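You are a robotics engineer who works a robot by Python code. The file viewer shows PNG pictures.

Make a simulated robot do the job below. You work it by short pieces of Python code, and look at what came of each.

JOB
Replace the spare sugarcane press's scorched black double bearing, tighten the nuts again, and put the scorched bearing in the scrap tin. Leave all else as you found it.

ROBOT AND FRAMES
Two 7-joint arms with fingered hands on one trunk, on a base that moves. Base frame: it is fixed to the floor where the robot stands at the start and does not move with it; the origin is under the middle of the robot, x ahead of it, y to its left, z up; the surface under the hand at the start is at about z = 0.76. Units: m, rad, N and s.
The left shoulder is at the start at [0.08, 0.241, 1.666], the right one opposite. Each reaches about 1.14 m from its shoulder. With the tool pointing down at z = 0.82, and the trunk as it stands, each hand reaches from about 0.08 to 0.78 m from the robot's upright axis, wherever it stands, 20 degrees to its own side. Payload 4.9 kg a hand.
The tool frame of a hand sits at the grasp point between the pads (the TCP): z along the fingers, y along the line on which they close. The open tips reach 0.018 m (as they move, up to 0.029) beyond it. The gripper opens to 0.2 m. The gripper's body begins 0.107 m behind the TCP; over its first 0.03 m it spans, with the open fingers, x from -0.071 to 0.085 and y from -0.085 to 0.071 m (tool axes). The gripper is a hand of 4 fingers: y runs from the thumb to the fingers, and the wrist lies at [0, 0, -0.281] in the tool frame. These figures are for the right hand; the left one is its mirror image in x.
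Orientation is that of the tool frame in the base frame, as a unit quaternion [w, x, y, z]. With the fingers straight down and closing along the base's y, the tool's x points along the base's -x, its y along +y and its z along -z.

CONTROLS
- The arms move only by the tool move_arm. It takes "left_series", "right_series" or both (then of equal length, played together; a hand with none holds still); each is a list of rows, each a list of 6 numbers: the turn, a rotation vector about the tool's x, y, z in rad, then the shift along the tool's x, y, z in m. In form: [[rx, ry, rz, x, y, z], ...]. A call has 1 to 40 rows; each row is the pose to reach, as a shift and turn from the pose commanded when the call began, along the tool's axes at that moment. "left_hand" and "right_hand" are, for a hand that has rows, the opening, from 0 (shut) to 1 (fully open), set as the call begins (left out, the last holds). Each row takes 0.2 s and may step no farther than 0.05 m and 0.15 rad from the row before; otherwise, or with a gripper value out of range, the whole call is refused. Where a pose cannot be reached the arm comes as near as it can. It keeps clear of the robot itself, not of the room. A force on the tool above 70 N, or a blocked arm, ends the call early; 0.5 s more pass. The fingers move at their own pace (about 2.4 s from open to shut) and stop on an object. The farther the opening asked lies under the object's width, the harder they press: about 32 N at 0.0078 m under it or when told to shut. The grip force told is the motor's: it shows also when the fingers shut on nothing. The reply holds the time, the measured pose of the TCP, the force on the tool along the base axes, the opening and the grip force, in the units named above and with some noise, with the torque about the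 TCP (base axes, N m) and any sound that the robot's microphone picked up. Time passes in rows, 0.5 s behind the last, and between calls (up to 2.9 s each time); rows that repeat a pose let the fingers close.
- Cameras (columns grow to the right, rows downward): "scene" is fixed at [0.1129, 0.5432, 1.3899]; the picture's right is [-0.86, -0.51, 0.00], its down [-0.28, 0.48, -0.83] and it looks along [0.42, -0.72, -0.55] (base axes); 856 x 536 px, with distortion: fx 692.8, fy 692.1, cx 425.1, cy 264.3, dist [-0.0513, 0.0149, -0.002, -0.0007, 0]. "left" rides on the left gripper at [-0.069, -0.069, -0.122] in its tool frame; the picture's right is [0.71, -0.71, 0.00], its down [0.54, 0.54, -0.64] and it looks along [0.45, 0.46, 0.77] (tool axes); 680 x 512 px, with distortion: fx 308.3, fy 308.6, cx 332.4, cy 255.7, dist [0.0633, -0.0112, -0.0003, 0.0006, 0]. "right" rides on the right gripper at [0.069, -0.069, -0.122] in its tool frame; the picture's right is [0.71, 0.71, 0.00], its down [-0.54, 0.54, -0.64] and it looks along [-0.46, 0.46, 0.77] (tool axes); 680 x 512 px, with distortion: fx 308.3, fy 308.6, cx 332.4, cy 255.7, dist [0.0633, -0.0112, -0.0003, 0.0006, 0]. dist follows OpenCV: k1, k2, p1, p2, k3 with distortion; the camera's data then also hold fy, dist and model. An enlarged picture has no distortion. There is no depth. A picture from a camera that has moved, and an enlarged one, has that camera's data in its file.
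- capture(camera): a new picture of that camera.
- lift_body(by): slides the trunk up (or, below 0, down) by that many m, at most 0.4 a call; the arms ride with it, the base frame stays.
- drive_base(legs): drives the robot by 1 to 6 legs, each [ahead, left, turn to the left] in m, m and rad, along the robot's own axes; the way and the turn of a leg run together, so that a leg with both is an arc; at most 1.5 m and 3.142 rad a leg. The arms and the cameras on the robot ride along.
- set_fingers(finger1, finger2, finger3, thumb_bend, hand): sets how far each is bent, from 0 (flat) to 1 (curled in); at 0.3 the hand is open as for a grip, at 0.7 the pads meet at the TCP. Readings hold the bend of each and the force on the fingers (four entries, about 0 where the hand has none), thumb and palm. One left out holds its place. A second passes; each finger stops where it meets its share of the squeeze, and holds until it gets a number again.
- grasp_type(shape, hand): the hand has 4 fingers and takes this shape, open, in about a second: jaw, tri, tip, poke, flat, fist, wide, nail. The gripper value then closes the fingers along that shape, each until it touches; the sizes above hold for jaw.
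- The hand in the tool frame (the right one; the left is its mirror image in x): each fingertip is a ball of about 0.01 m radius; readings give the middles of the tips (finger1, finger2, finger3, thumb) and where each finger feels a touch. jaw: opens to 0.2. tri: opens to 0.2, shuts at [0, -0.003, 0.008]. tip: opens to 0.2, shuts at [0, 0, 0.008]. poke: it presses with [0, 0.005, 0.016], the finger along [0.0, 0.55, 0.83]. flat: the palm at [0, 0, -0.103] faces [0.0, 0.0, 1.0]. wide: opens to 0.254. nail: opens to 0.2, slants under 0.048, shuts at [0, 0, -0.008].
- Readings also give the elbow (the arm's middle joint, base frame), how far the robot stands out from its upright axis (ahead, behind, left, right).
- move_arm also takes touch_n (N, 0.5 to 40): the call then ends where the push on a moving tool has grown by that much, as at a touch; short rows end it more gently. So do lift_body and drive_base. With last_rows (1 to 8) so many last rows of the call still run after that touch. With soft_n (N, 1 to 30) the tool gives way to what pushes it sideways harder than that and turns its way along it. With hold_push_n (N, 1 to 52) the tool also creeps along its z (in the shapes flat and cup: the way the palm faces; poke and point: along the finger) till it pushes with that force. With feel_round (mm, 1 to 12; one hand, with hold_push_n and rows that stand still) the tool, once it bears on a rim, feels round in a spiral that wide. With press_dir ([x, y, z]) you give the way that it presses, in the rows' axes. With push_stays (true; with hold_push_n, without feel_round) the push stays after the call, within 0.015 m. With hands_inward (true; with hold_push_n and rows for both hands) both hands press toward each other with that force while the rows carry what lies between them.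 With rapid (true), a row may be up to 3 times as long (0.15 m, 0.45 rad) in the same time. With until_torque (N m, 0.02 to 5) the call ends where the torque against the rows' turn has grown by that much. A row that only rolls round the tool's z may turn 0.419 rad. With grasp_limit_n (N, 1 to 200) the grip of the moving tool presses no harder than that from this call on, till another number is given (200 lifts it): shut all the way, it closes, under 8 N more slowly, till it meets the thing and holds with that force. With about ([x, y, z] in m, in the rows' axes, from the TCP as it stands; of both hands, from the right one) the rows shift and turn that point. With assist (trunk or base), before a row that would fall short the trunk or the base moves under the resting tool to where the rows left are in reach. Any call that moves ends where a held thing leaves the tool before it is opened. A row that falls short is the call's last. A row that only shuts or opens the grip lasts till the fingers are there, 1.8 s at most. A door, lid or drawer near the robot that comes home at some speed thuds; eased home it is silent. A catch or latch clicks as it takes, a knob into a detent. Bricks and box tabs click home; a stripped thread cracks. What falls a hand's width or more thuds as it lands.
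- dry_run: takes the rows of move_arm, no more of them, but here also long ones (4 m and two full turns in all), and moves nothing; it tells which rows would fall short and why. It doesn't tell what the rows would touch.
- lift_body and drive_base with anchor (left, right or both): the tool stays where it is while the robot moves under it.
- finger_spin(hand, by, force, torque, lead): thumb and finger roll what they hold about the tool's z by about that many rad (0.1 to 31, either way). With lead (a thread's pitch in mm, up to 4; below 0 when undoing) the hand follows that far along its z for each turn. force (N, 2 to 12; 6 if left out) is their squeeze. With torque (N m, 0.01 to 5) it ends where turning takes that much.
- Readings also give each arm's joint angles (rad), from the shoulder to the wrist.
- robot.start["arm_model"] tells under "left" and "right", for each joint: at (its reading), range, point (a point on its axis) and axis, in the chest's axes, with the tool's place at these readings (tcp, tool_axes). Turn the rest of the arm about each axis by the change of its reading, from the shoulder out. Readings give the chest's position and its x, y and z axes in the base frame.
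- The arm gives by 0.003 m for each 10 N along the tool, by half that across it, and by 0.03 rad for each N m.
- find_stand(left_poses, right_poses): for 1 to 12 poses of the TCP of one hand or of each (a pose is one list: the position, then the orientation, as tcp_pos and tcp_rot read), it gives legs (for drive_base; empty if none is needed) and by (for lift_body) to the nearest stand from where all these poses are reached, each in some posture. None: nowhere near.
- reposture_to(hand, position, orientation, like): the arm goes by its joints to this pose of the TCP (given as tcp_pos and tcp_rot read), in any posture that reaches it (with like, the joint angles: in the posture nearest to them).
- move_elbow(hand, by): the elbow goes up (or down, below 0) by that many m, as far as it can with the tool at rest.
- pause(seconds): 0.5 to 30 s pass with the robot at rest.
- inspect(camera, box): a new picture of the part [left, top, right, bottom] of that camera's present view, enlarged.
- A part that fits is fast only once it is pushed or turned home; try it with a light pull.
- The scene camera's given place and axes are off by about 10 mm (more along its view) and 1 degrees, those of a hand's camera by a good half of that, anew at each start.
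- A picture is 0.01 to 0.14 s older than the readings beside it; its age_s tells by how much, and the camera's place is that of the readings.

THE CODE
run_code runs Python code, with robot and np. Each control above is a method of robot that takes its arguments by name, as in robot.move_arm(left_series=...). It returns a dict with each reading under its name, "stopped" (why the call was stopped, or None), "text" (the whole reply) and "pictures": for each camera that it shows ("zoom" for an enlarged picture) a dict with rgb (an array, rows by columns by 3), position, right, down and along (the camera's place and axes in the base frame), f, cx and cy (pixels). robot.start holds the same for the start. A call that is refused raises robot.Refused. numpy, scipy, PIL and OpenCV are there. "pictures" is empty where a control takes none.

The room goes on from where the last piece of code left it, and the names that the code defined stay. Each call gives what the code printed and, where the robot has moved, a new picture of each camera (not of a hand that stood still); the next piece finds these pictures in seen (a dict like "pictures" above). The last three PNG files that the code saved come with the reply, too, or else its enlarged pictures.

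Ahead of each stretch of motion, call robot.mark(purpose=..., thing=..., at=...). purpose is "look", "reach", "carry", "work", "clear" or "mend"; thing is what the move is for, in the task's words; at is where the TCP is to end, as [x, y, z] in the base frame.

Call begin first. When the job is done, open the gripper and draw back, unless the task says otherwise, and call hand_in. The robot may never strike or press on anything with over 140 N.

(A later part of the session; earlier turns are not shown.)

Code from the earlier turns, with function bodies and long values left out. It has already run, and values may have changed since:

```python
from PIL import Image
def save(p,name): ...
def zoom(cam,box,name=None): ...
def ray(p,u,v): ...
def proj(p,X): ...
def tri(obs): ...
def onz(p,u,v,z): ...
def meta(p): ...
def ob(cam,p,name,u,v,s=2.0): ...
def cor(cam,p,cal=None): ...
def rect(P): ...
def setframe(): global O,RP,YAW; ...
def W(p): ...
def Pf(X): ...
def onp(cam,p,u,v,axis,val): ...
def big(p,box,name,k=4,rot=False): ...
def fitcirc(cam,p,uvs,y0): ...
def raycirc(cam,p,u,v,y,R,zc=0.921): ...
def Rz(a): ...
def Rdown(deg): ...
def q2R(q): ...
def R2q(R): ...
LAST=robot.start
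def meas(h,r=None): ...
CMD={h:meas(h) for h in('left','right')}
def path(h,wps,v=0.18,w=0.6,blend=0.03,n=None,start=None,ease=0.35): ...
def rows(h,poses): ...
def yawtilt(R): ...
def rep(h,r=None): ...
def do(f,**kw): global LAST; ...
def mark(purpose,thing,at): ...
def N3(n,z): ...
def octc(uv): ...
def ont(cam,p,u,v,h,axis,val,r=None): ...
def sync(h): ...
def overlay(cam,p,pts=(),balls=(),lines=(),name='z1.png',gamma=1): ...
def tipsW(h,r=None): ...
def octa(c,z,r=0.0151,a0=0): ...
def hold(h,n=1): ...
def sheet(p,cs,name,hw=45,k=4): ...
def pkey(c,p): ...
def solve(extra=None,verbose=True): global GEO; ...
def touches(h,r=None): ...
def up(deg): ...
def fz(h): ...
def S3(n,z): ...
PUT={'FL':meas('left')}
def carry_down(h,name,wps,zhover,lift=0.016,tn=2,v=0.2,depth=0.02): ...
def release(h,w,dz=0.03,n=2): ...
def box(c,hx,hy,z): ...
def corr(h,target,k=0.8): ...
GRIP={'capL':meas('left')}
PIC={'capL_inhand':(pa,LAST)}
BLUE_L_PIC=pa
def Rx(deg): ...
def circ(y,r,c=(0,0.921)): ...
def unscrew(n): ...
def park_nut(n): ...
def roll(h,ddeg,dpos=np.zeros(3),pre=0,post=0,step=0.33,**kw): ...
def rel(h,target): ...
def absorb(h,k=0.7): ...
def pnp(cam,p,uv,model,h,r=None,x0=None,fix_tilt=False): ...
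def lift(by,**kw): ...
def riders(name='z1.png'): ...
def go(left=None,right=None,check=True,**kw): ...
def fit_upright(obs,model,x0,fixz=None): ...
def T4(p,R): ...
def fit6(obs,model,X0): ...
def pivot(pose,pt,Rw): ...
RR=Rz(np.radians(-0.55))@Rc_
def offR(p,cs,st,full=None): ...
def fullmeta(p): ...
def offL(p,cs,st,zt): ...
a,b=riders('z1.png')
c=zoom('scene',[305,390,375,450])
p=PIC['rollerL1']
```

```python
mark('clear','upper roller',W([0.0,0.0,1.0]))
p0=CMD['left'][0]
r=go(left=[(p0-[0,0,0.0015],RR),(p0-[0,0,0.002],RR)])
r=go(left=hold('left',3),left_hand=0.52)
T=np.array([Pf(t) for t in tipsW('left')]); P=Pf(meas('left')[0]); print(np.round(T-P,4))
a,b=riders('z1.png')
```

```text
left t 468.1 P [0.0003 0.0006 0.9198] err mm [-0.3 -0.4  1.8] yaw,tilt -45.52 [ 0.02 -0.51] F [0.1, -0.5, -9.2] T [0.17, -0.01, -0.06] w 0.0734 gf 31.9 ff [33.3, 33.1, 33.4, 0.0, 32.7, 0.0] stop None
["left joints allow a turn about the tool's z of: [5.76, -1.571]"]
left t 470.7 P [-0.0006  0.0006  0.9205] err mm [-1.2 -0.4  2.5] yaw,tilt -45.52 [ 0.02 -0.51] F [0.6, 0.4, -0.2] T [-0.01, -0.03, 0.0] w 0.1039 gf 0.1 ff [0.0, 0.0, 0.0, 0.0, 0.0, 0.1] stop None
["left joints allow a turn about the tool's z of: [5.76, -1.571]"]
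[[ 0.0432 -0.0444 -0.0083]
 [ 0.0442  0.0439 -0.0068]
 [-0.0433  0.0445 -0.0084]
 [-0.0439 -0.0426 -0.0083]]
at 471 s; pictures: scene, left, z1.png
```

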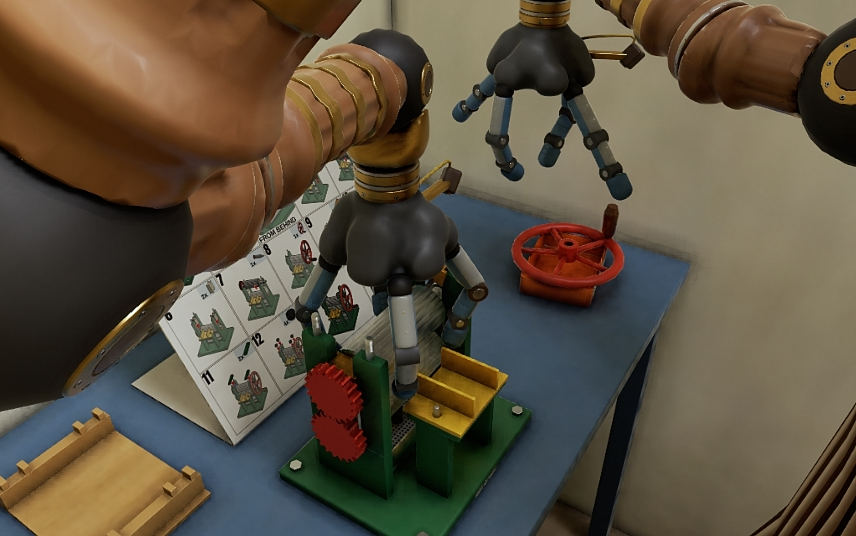

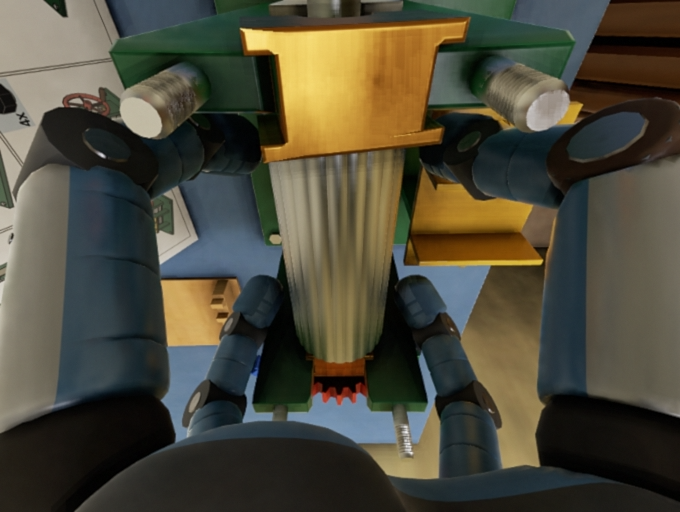

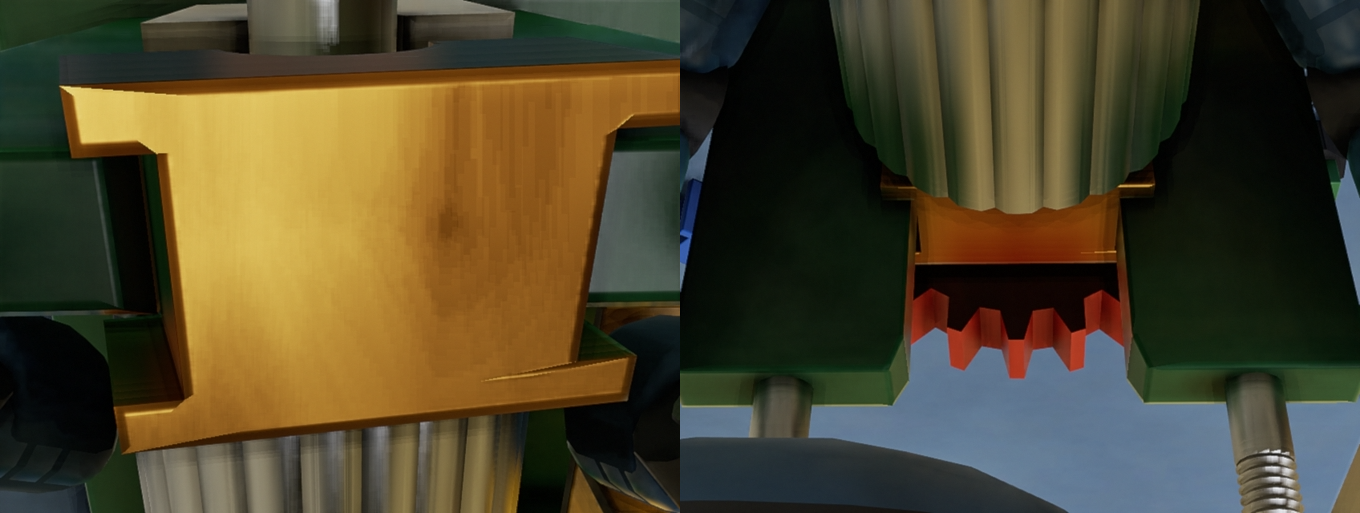

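```python
RL=Rdown(-45.5)
mark('mend','upper bearing',W([-0.037,-0.0346,0.991]))
r=go(left=path('left',[(W([0.0,0.0006,0.985]),RL),(W([-0.02,-0.017,1.008]),RL),(W([-0.040,-0.0346,1.004]),RL)],v=0.12,blend=0.015))
T=np.array([Pf(t) for t in tipsW('left')]); print(np.round(T,4))
if not r['stopped']:
    r=go(left=path('left',[(W([-0.040,-0.0346,0.997]),RL),(W([-0.037,-0.0346,0.990]),RL)],n=7,ease=0),touch_n=4)
p=zoom('scene',[390,215,500,310],'z2.png')
```

```text
left t 472.8 P [-0.0416 -0.0349  1.0029] err mm [-1.6 -0.2 -1.1] yaw,tilt -45.68 [-0.04 -0.36] F [-0.9, -0.1, 0.6] T [0.0, 0.0, 0.01] w 0.1039 gf 0.1 ff [0.0, 0.0, 0.1, 0.0, 0.0, 0.0] stop None
["left joints allow a turn about the tool's z of: [5.934, -1.396]"]
[[ 0.0015 -0.0794  0.9947]
 [ 0.0027  0.0089  0.996 ]
 [-0.0848  0.0097  0.9944]
 [-0.0856 -0.0773  0.9946]]
left t 474.7 P [-0.0377 -0.0346  0.9894] err mm [-0.7  0.1 -0.6] yaw,tilt -45.68 [ 0.12 -0.3 ] F [-0.4, -0.4, -0.1] T [0.04, -0.01, -0.01] w 0.1039 gf 0.0 ff [0.0, 0.0, 0.0, 0.1, 0.0, 0.0] stop None
["left joints allow a turn about the tool's z of: [5.934, -1.396]"]
at 475 s; pictures: scene, left, z2.png
```

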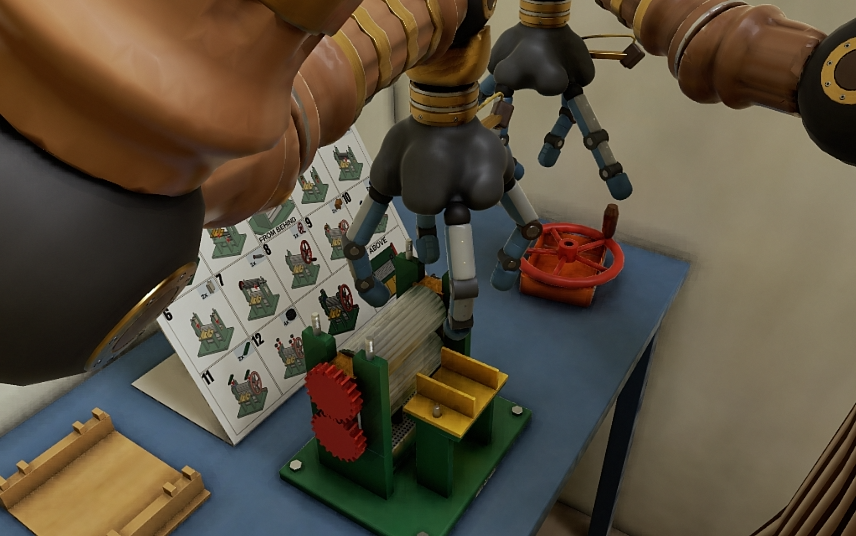

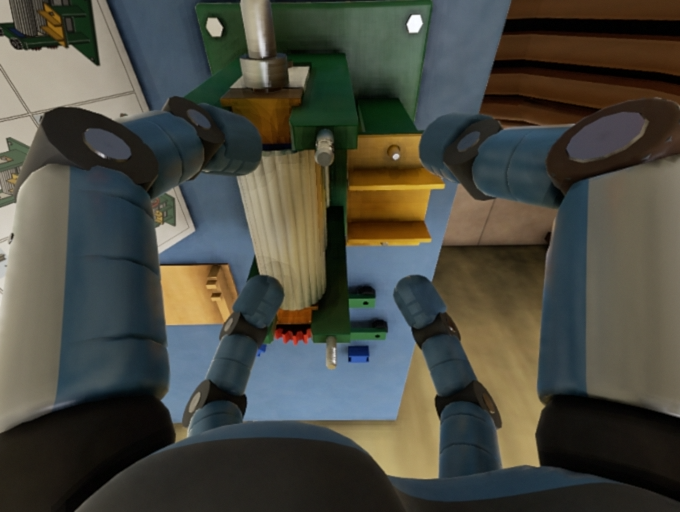

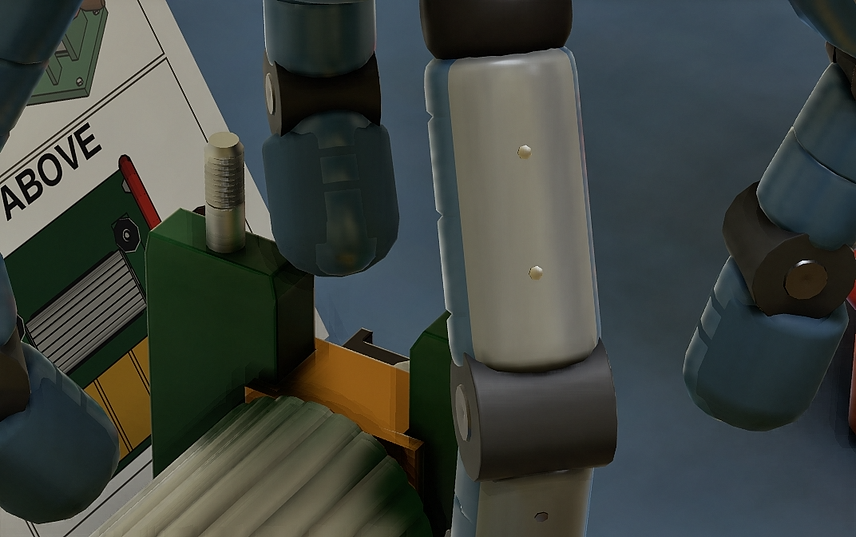

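```python
a=zoom('left',[200,40,370,170]); b=zoom('left',[240,270,400,390])
overlay('left',a,lines=[box((0,-0.0786),0.02,0.011,0.942)],name='z1.png',gamma=0.7)
overlay('left',b,lines=[box((0,0.0786),0.02,0.011,0.942)],name='z2.png',gamma=0.7)
print(type(BLUE_L_PIC))
try: save(BLUE_L_PIC,'z3.png')
except Exception as e: print(e)
print({k:(np.round(Pf(v[0]),4),yawtilt(v[1])[0]) for k,v in PUT.items()})
print({k:(np.round(Pf(v[0]),4),yawtilt(v[1])[0]) for k,v in GRIP.items()})
```

```text
<class 'dict'>
{'FL': (array([-0.0147,  0.2416,  0.7801]), 0.23), 'NL': (array([-0.0853,  0.2406,  0.78  ]), 0.23), 'capL': (array([-0.0502,  0.2408,  0.7899]), 0.11), 'wheel': (array([-0.0266, -0.4232,  0.8018]), -78.77), 'FR': (array([-0.0446,  0.3272,  0.7792]), -0.23), 'NR': (array([-0.1121,  0.326 ,  0.7798]), 0.34), 'capR': (array([-0.0774,  0.3293,  0.7907]), 0.34), 'blueR': (array([-0.0795,  0.4099,  0.7863]), -0.12), 'black': (array([ 0.098 , -0.229 ,  0.8089]), -89.64)}
{'capL': (array([-0.    ,  0.0779,  0.978 ]), 0.11), 'blueL': (array([-0.0008,  0.0775,  0.9734]), 0.23), 'wheel': (array([-0.0006, -0.1099,  0.9232]), -0.0), 'capR': (array([-0.002 , -0.0784,  0.978 ]), 0.34), 'blueR': (array([-0.0004, -0.0779,  0.969 ]), -0.12), 'roller': (array([ 0.0004, -0.0011,  0.9212]), -45.27), 'black': (array([-0.0006,  0.0786,  0.9146]), -0.0)}
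at 475 s; pictures: z1.png, z2.png, z3.png
```

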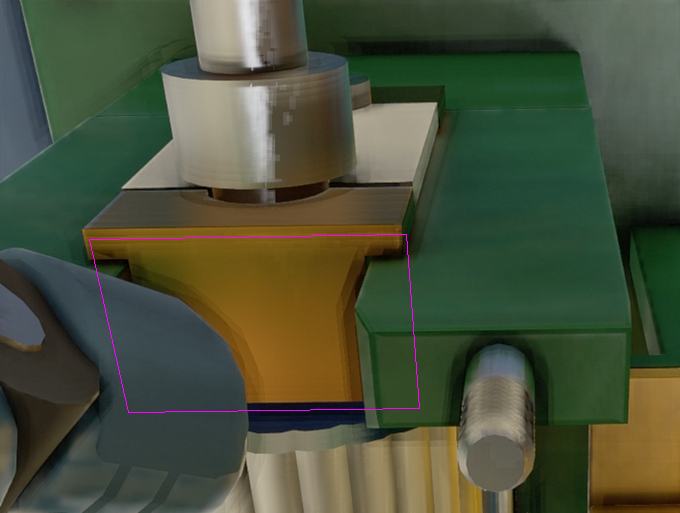

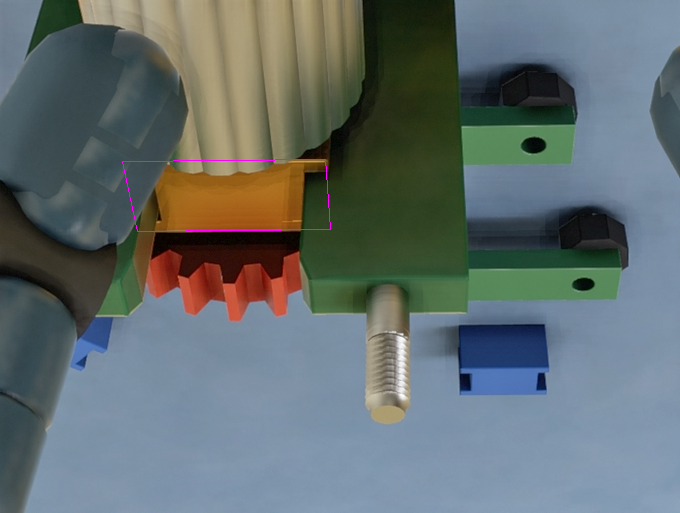

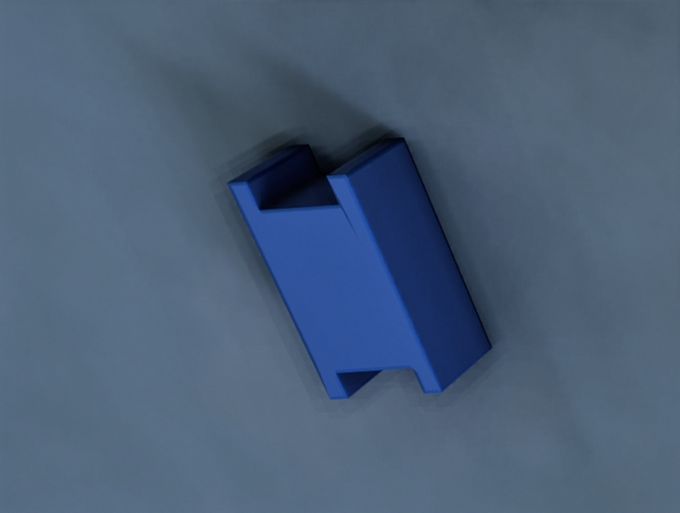

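```python
print(LAST['right_fingertips'])
BM=[(0.02,0.011,0),(0.02,-0.011,0),(-0.02,-0.011,0),(-0.02,0.011,0),(0.02,-0.011,-0.023),(-0.02,-0.011,-0.023)]
uv=[(229,184),(347,176),(441,392),(331,399),(404,139),(491,349)]
print([np.round(onp('left',BLUE_L_PIC,*q,2,0.781),4) for q in uv[:4]])
for y0 in (25,-25,115,-65):
    x,res=fit_upright([('left',BLUE_L_PIC,uv)],BM,[0.124,0.38,0.781,y0]); print(np.round(x,4),res)
print(Pf(np.array(BLUE_L_PIC['position'])))
print(LAST['left_joint angles'],LAST['left_elbow'] if 'left_elbow' in LAST else [k for k in LAST])
```

```text
[[0.1466, -0.0004, -0.013], [0.0002, 0.027, 0.0089], [-0.1461, -0.0001, -0.0125], [-0.0002, -0.0267, 0.009]]
[array([0.142 , 0.3741, 0.781 ]), array([0.1274, 0.3575, 0.781 ]), array([0.0976, 0.3841, 0.781 ]), array([0.1121, 0.4006, 0.781 ])]
[  0.1199   0.3795   0.7805 -41.5296] [-0.3  0.1 -0.6  0.6 -0.1  0.4 -0.3 -0.2  0.8  0.1  0.5 -1.1 -0. ]
[  0.1199   0.3795   0.7805 -41.5296] [-0.3  0.1 -0.6  0.6 -0.1  0.4 -0.3 -0.2  0.8  0.1  0.5 -1.1 -0. ]
[  0.1199   0.3795   0.7805 -41.5296] [-0.3  0.1 -0.6  0.6 -0.1  0.4 -0.3 -0.2  0.8  0.1  0.5 -1.1 -0. ]
[  0.1199   0.3795   0.7805 -41.5296] [-0.3  0.1 -0.6  0.6 -0.1  0.4 -0.3 -0.2  0.8  0.1  0.5 -1.1 -0. ]
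[0.0444 0.1125 1.1593]
[0.862, 0.822, -2.112, 2.101, 0.675, -1.595, 2.175] [0.3132, 0.4562, 1.2943]
at 475 s; pictures: none, as the robot has not moved
```

```python
s=zoom('scene',[0,380,260,536])
c=np.array([0.1199,0.3795]); d=np.array([np.cos(np.radians(-41.5)),np.sin(np.radians(-41.5))])
tip=W([*(c+0.1466*d),0.794]); 
overlay('scene',s,pts=[W([*(c+0.1466*d),z]) for z in(0.766,0.775,0.785)],balls=[(tip,0.0105)],name='z1.png')
l=zoom('left',[150,250,260,335],'z2.png')
```

```text
at 475 s; pictures: z1.png, z2.png
```

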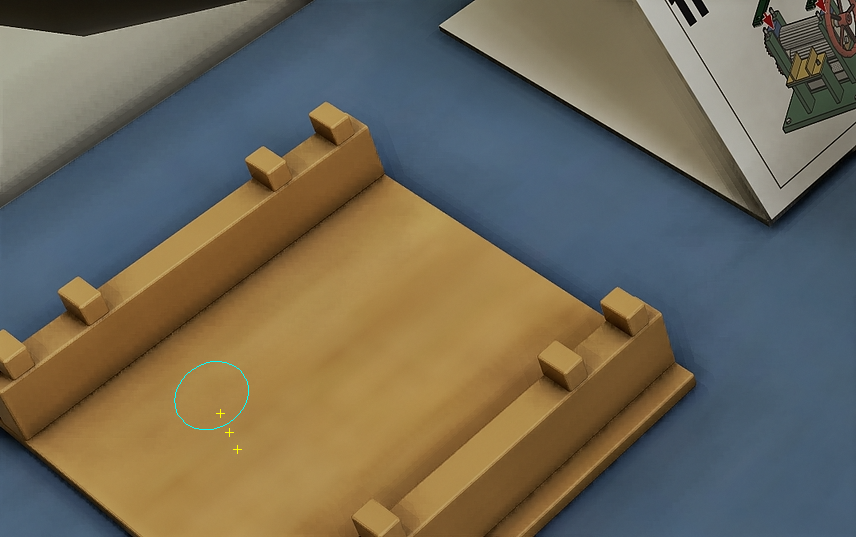

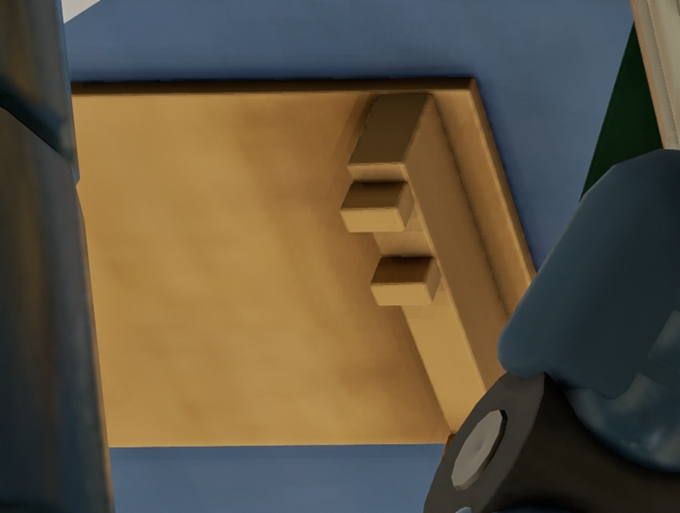

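```python
RB=Rdown(-41.5)
mark('reach','blue block',W([0.1199,0.3795,0.783]))
r=go(left=path('left',[(W([-0.038,-0.0346,1.03]),None),(W([-0.01,0.15,1.03]),None),(W([0.1199,0.3795,0.90]),None),(W([0.1199,0.3795,0.865]),RB)],v=0.25,blend=0.04))
do('grasp_type',shape='tip',hand='left'); rep('left')
p=robot.capture(camera='left')['pictures']['left']
uvc=proj(cor('left',p),W([0.1199,0.3795,0.772]))[0]; print(uvc)
z=zoom('left',[uvc[0]-58,uvc[1]-44,uvc[0]+58,uvc[1]+44])
def model_lines(x,M=None,hx=0.02,hy=0.011,h=0.023):
    R_=Rz(np.radians(x[3])); top=[W(np.array(x[:3])+R_@[a*hx,b*hy,0]) for a,b in((1,1),(1,-1),(-1,-1),(-1,1),(1,1))]
    return [top]+[[t,t-[0,0,h]] for t in top[:4]]
overlay('left',z,lines=model_lines([0.1199,0.3795,0.7805,-41.5]),name='z1.png',gamma=0.7)
```

```text
left t 478.2 P [0.1194 0.3788 0.8646] err mm [-0.6 -0.7 -0.4] yaw,tilt -41.42 [-0. -0.] F [-0.3, 0.5, -0.1] T [-0.01, 0.01, 0.0] w 0.1039 gf 0.2 ff [0.1, 0.0, 0.0, 0.1, 0.0, 0.1] stop None
["left joints allow a turn about the tool's z of: [4.363, -2.269]"]
left t 479.1 P [0.1196 0.3791 0.8644] err mm [-0.4 -0.4 -0.6] yaw,tilt -41.42 [-0. -0.] F [0.5, -0.3, -0.1] T [0.03, -0.01, -0.02] w 0.1919 gf 0.0 ff [0.1, 0.0, 0.0, 0.0, 0.1, 0.1] stop None
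[337.6975 166.9758]
at 479 s; pictures: scene, left, z1.png
```

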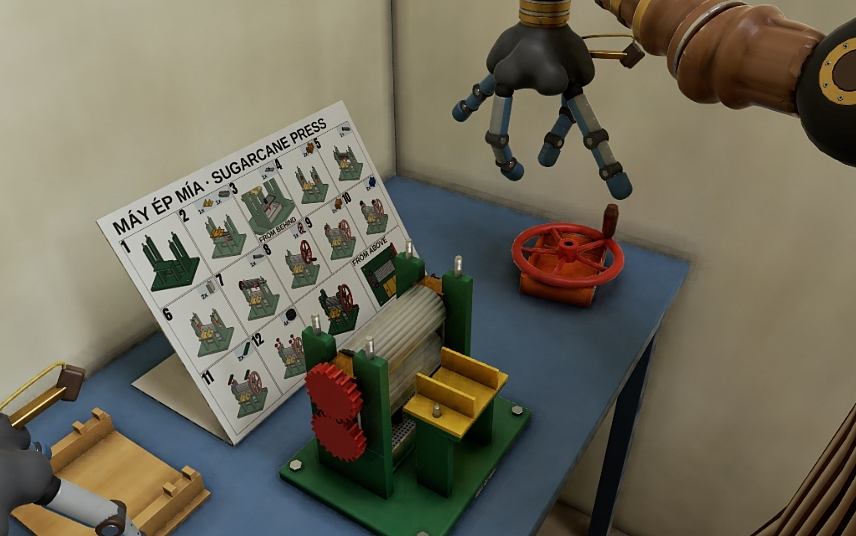

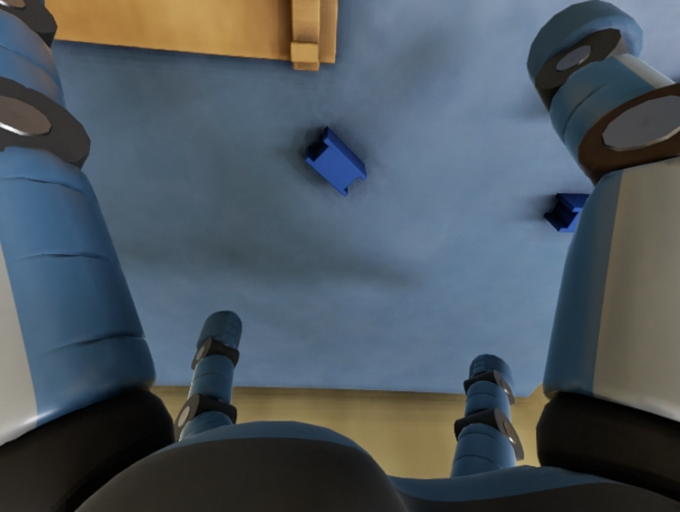

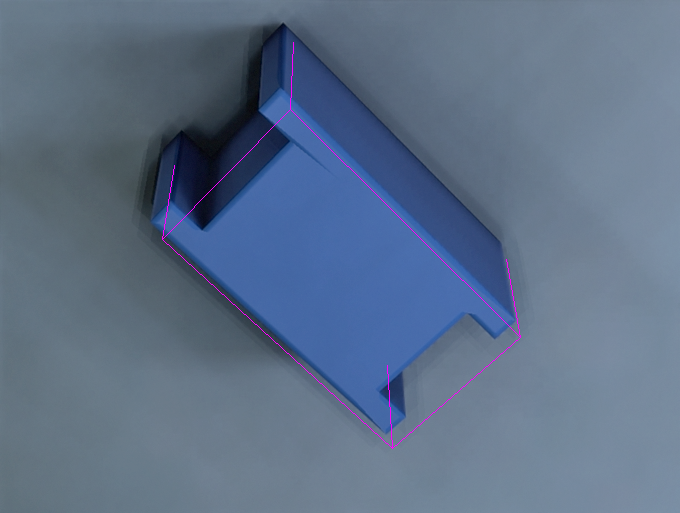

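```python
uv=[(151,221),(280,91),(516,321),(387,433),(283,23),(501,243)]
x,res=fit_upright([('left',z,uv)],BM,[0.12,0.38,0.781,-41.5],fixz=0.781); print(np.round(x,4),res)
xb=x.copy(); RB=Rdown(xb[3])
r=go(left=path('left',[(W([xb[0],xb[1],0.82]),RB),(W([xb[0],xb[1],0.800]),RB)],n=9),left_hand=0.2)
r=go(left=path('left',[(corr('left',W([xb[0],xb[1],0.783])),RB)],n=5),touch_n=3)
z=zoom('left',[270,180,400,320]); overlay('left',z,lines=model_lines([xb[0],xb[1],0.781,xb[3]]),balls=[(t,0.0105) for t in tipsW('left')],name='z1.png',gamma=0.7)
```

```text
[  0.121    0.3771   0.781  -41.1556] [ 1.2  1.8  0.5 -1.4 -1.3 -0.9 -0.9  0.   0.8  0.9 -0.4 -0.6  0. ]
left t 481.4 P [0.1211 0.3787 0.8002] err mm [0.1 1.5 0.2] yaw,tilt -41.42 [-0. -0.] F [0.4, 0.0, -0.9] T [-0.02, -0.01, 0.01] w 0.0618 gf 0.0 ff [0.0, 0.0, 0.1, 0.1, 0.1, 0.0] stop None
["left joints allow a turn about the tool's z of: [4.363, -2.269]"]
left t 483.1 P [0.1199 0.3764 0.783 ] err mm [-1.1  0.5  0.2] yaw,tilt -41.42 [-0. -0.] F [-0.6, 0.3, -0.6] T [0.03, 0.0, 0.01] w 0.0398 gf 0.0 ff [0.0, 0.0, 0.0, 0.0, 0.1, 0.0] stop None
["left joints allow a turn about the tool's z of: [4.363, -2.269]"]
at 483 s; pictures: scene, left, z1.png
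```

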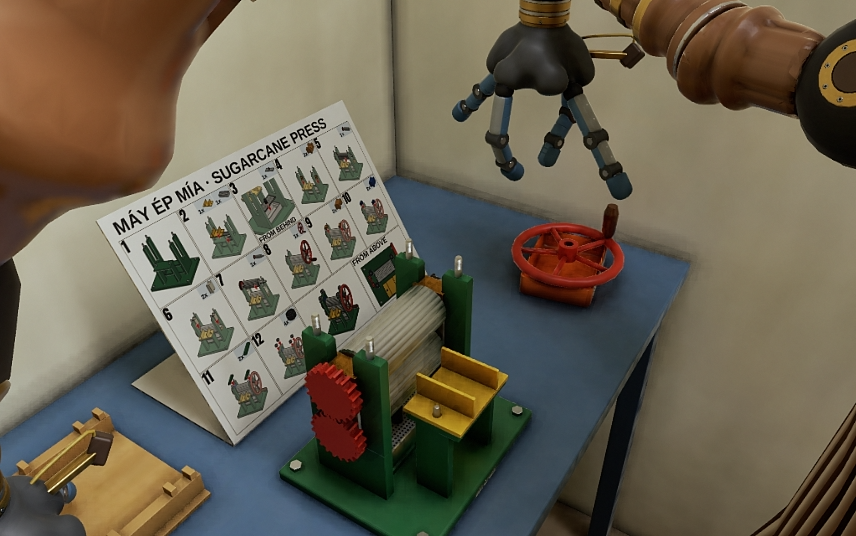

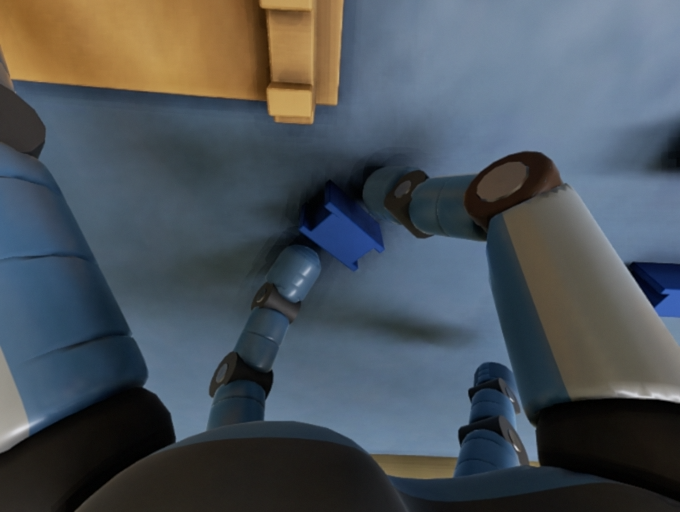

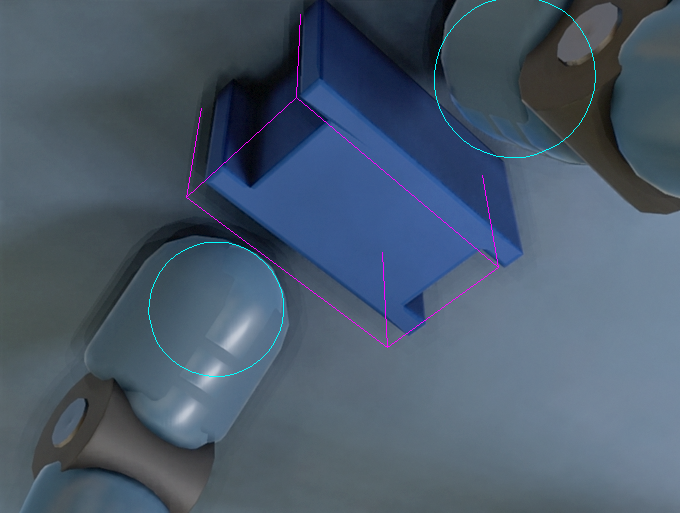

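```python
uv=[(206,177),(320,80),(522,254),(409,335),(322,-2),(503,158)]
x,res=fit_upright([('left',z,uv[:4])],BM[:4],[0.12,0.38,0.781,-41.5]); print(np.round(x,4),res)
x,res=fit_upright([('left',z,uv[:4])],BM[:4],[0.12,0.38,0.781,-41.5],fixz=0.781); print(np.round(x,4),res)
T=np.array([Pf(t) for t in tipsW('left')]); print(np.round(T,4), np.round((T[1]+T[3])/2,4))
```

```text
[  0.1182   0.3739   0.7815 -41.4744] [ 0.1  2.9  0.9 -1.9  0.1 -0.3 -1.3 -0.6  0. ]
[  0.1182   0.3742   0.781  -41.4499] [ 0.7  2.9  1.  -1.5 -0.4 -0.6 -1.5 -1.1  0. ]
[[0.2297 0.2798 0.7962]
 [0.1398 0.3987 0.774 ]
 [0.0101 0.4731 0.7961]
 [0.1004 0.3544 0.7752]] [0.1201 0.3766 0.7746]
at 483 s; pictures: none, as the robot has not moved
```

```python
tgt=CMD['left'][0]+(W([0.1182,0.3742,0])-W([0.1201,0.3766,0]))
r=go(left=path('left',[(tgt,RB)],n=2)+[(tgt,RB)]*2,left_hand=0.0,grasp_limit_n=12)
mark('carry','blue block',W([0,0.0786,0.972]))
z=zoom('left',[270,165,400,305]); overlay('left',z,balls=[(t,0.0105) for t in tipsW('left')],name='z1.png',gamma=0.7)
T=np.array([Pf(t) for t in tipsW('left')]); print(np.round(T,4), np.round((T[1]+T[3])/2,4))
```

```text
left t 484.3 P [0.1187 0.3741 0.7834] err mm [-0.4  0.6  0.6] yaw,tilt -41.42 [-0. -0.] F [-0.1, 0.2, -0.5] T [-0.01, 0.0, -0.02] w 0.0154 gf 11.7 ff [0.1, 3.2, 0.0, 0.0, 3.3, 0.1] stop None
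["left joints allow a turn about the tool's z of: [4.363, -2.269]"]
[[0.2272 0.278  0.7963]
 [0.1313 0.3882 0.7741]
 [0.0099 0.4703 0.796 ]
 [0.1066 0.3604 0.7749]] [0.119  0.3743 0.7745]
at 484 s; pictures: scene, left, z1.png
```

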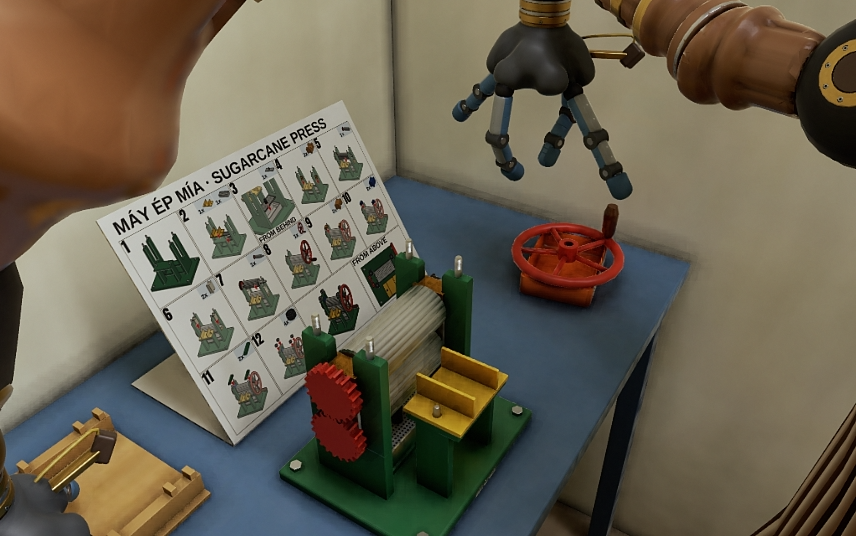

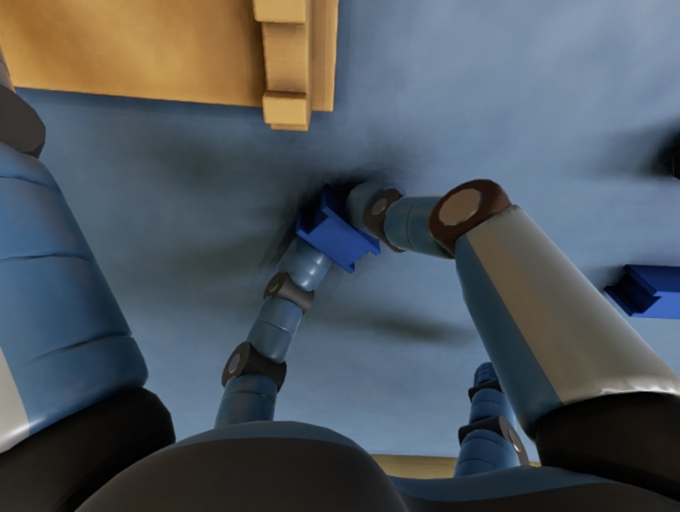

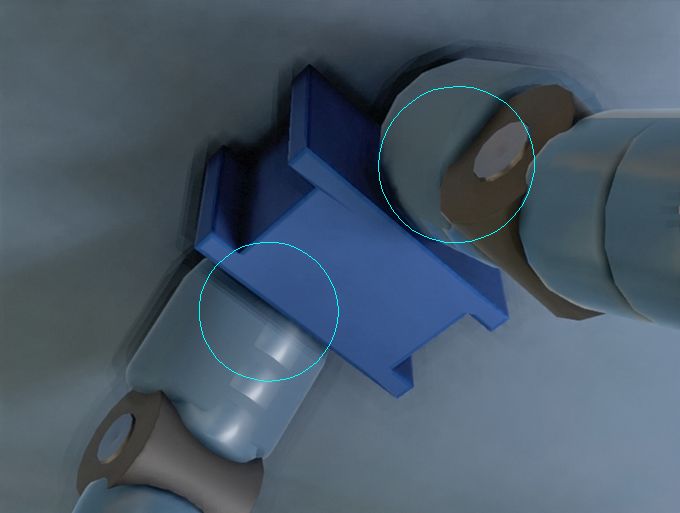

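```python
R0_=Rdown(0.0)
p0=CMD['left'][0]
a_=hold('left',1)+path('left',[(p0+[0,0,0.02],None)],v=0.04,ease=0.1)
r=go(left=a_)
if not r['stopped'] and LAST['left_finger forces'][1]>6:
    r=go(left=path('left',[(W([0.117,0.372,0.89]),RB),(W([0.02,0.18,1.04]),None),(W([0,0.0786,1.035]),R0_),(W([0,0.0786,0.998]),R0_)],v=0.2,blend=0.04))
z=zoom('left',[240,150,440,340],'z1.png')
s=zoom('scene',[295,280,405,380],'z2.png')
```

```text
left t 485.6 P [0.1179 0.3747 0.8028] err mm [-1.2  1.2 -0. ] yaw,tilt -41.42 [ 0.06 -0.15] F [-0.1, 0.5, 0.0] T [-0.01, 0.0, 0.0] w 0.0185 gf 11.7 ff [0.1, 11.7, 0.0, 0.1, 11.7, 0.0] stop None
["left joints allow a turn about the tool's z of: [4.363, -2.269]"]
left t 489.2 P [-0.0019  0.079   0.998 ] err mm [-1.9  0.5  0. ] yaw,tilt -0.12 [-0.   -0.11] F [0.4, 1.3, -0.4] T [-0.01, 0.01, 0.01] w 0.0189 gf 11.9 ff [0.0, 11.6, 0.0, 0.0, 11.5, 0.0] stop None
["left joints allow a turn about the tool's z of: [6.283, -0.873]"]
at 489 s; pictures: scene, left, z1.png, z2.png
```

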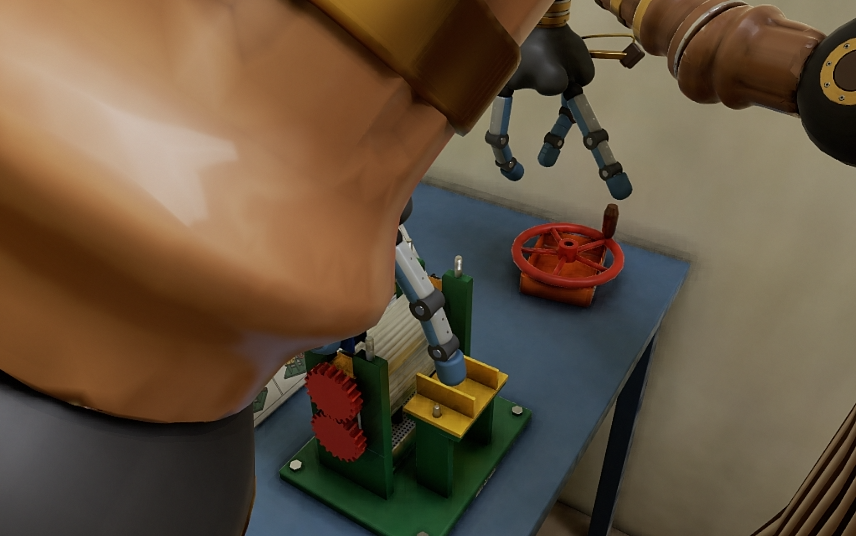

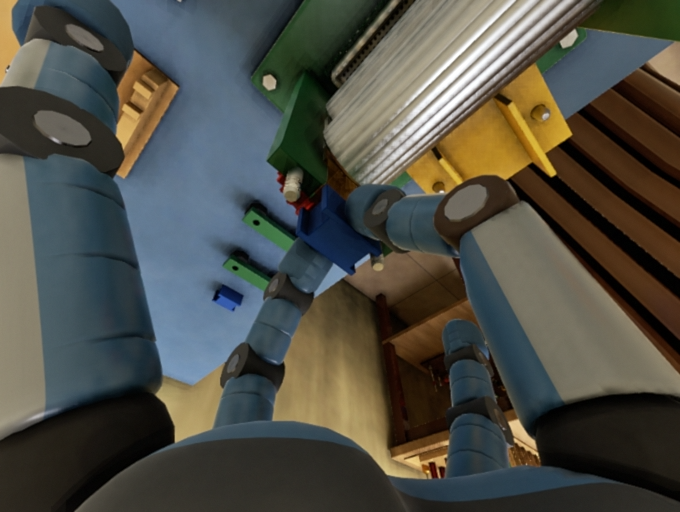

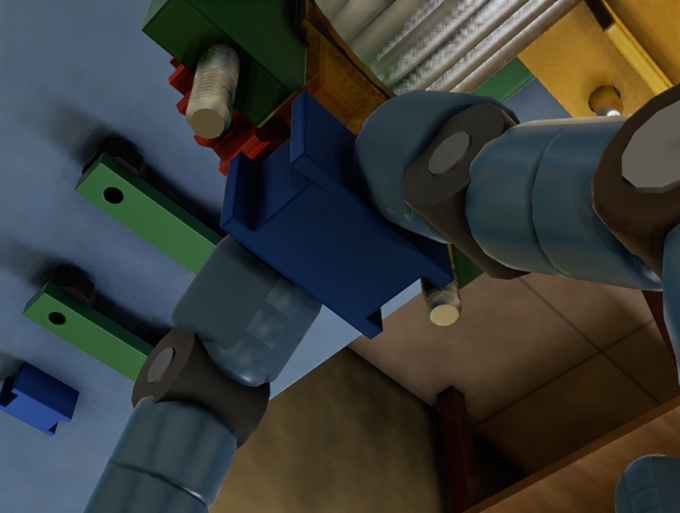

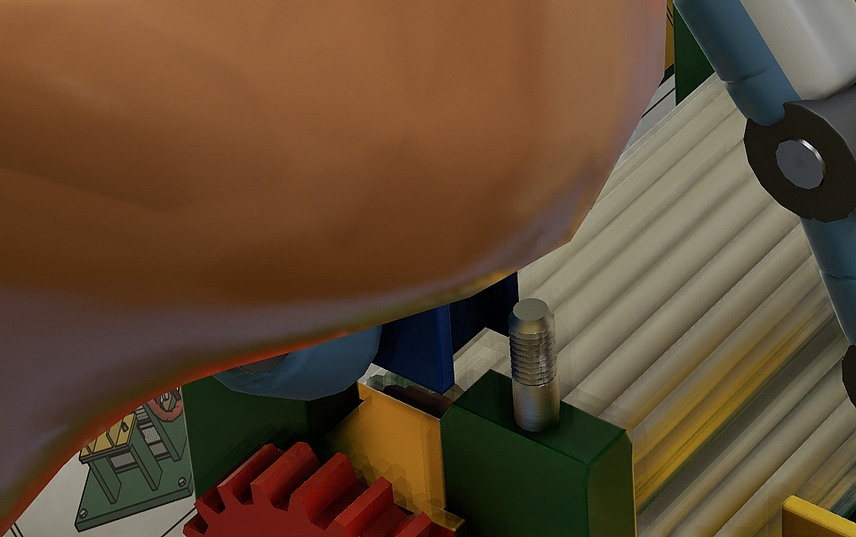

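```python
def bright(p,name,g=0.55,k=2):
    im=Image.fromarray((255*(p['rgb']/255.)**g).astype(np.uint8)); im.resize((im.width*k,im.height*k),Image.LANCZOS).save(name)
z=zoom('left',[262,168,410,280]); bright(z,'z1.png')
s=zoom('scene',[325,315,395,360]); bright(s,'z2.png',k=1)
print(z['rgb'].shape,s['rgb'].shape)
```

```text
(513, 680, 3) (537, 856, 3)
at 489 s; pictures: z1.png, z2.png
```

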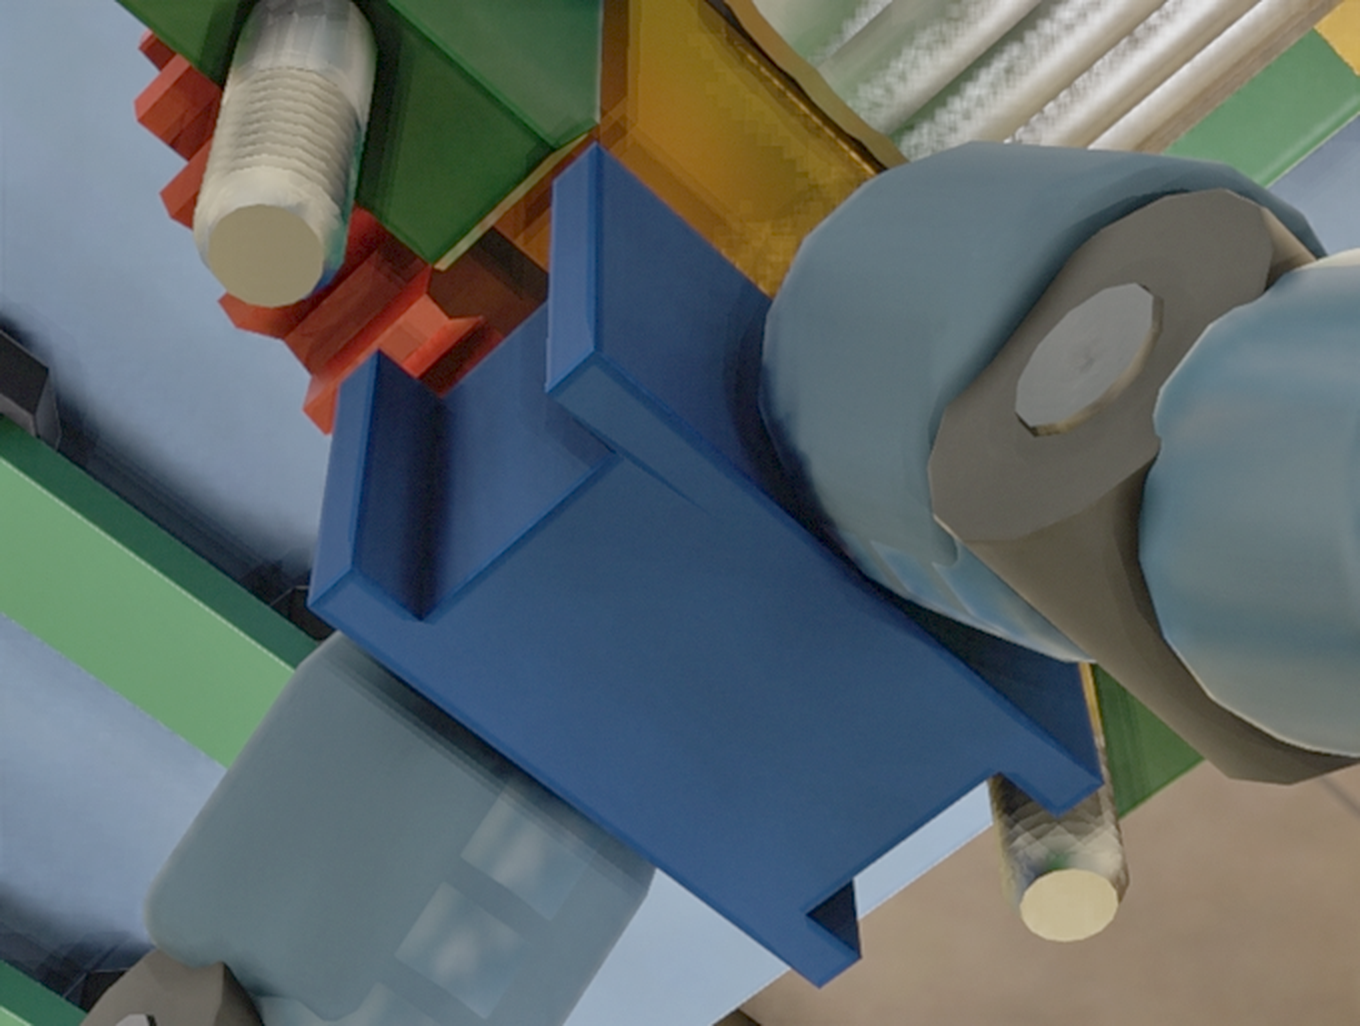

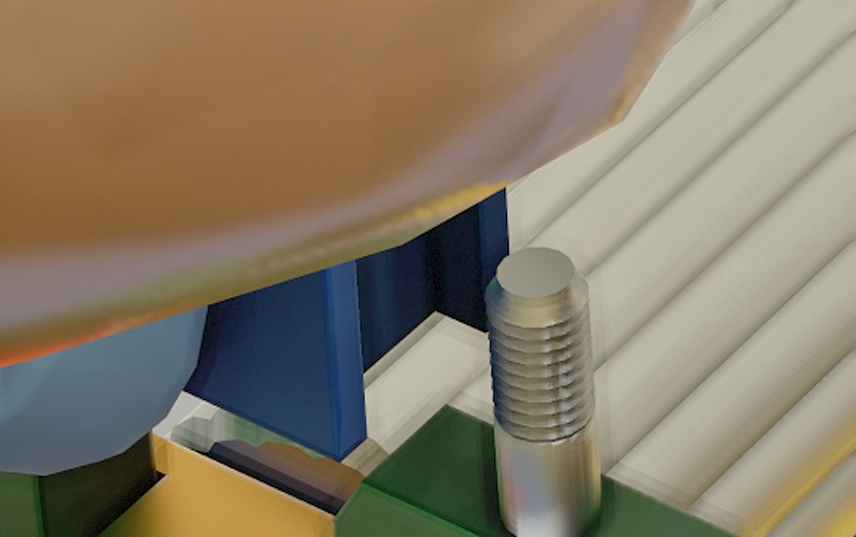

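```python
def relfit(z,uv,model,studs,ypos,z0,k=2,extra=[]):
    uv=[None if q is None else (q[0]/k,q[1]/k) for q in uv]
    x6,res6=fit6([('left',z,uv)],model,[0,ypos,z0])
    x4,res4=fit_upright([('left',z,uv)],model,[0,ypos,z0,0])
    x4z,res4z=fit_upright([('left',z,uv)],model,[0,ypos,z0,0],fixz=z0)
    S=np.array([onp('left',z,q[0]/k,q[1]/k,2,0.9895) for q in studs]); c=S.mean(0)
    print('studs',np.round(S,4),'span',round(np.linalg.norm(S[0]-S[1]),4),'yaw',round(np.degrees(np.arctan2(*(S[0]-S[1])[[1,0]])),2))
    print('6dof off',np.round((x6[:2]-c[:2])*1e3,2),'z',round(x6[2],4),'rot',np.round(np.degrees(x6[3:]),1),res6)
    print('upright off',np.round((x4[:2]-c[:2])*1e3,2),'z',round(x4[2],4),'yaw',round(x4[3],2),res4)
    print('fixed z off',np.round((x4z[:2]-c[:2])*1e3,2),'yaw',round(x4z[3],2),res4z)
    return x6,x4,c
BM2=[(0.02,-0.011,0),(0.02,-0.011,-0.023),(0.02,0.011,0),(-0.02,-0.011,0),(-0.02,0.011,0),(0.02,0.0078,-0.023),(0.02,0.0078,0)]
x6,x4,c=relfit(z,[(597,348),(597,141),(309,606),(1103,783),(820,988),(379,349),(355,567)],BM2,[(265,255),(1069,905)],0.0786,0.9956)
zb=x4[2]-0.023
print('scene',onp('scene',s,340,461,2,zb)-onp('scene',s,535,272,2,0.9895)+[-0.032,0,0],'expect (-20,11)')
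print('post corner',onp('left',z,556/2,150/2,2,0.9655),onp('left',z,436/2,266/2,2,0.9655))
```

```text
studs [[ 0.0325  0.0792  0.9895]
 [-0.0321  0.079   0.9895]] span 0.0646 yaw 0.17
6dof off [-0.85 -0.2 ] z 0.9969 rot [ 1.2  0.1 -0.1] [ 0. -0.  1.  0.  1. -1.  1. -0. -0. -0. -1.  0. -2.  1.]
upright off [-0.9  -0.08] z 0.9969 yaw 0.14 [-1.4  2.3  2.1 -0.7  0.7 -0.6  0.5  0.5 -0.  -1.9  1.3 -1.7 -2.8  1.6  0. ]
fixed z off [-1.47  0.54] yaw 0.19 [-1.6  3.   1.9  0.9  2.1 -1.  -1.8 -1.  -0.8 -4.1  2.2 -1.  -1.6  1.3  0. ]
scene [-0.0211  0.0117 -0.0156] expect (-20,11)
post corner [0.0179 0.0736 0.9655] [0.0177 0.0844 0.9655]
at 489 s; pictures: none, as the robot has not moved
```

```python
r=go(left=path('left',[(W([0.0009,0.0786,0.994]),R0_),(W([0.0009,0.0786,0.973]),R0_)],n=10),touch_n=3)
z=zoom('left',[250,150,430,300]); bright(z,'z1.png',k=1)
s=zoom('scene',[305,310,405,390]); bright(s,'z2.png',k=1)
```

```text
left t 491.5 P [-0.0006  0.078   0.9718] err mm [-1.6 -0.5 -1.2] yaw,tilt -0.12 [-0. -0.] F [0.7, -0.3, -1.2] T [0.06, -0.02, -0.02] w 0.019 gf 11.6 ff [0.0, 11.5, 0.0, 0.0, 11.6, 0.0] stop None
["left joints allow a turn about the tool's z of: [6.283, -0.873]"]
at 492 s; pictures: scene, left, z1.png, z2.png
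```

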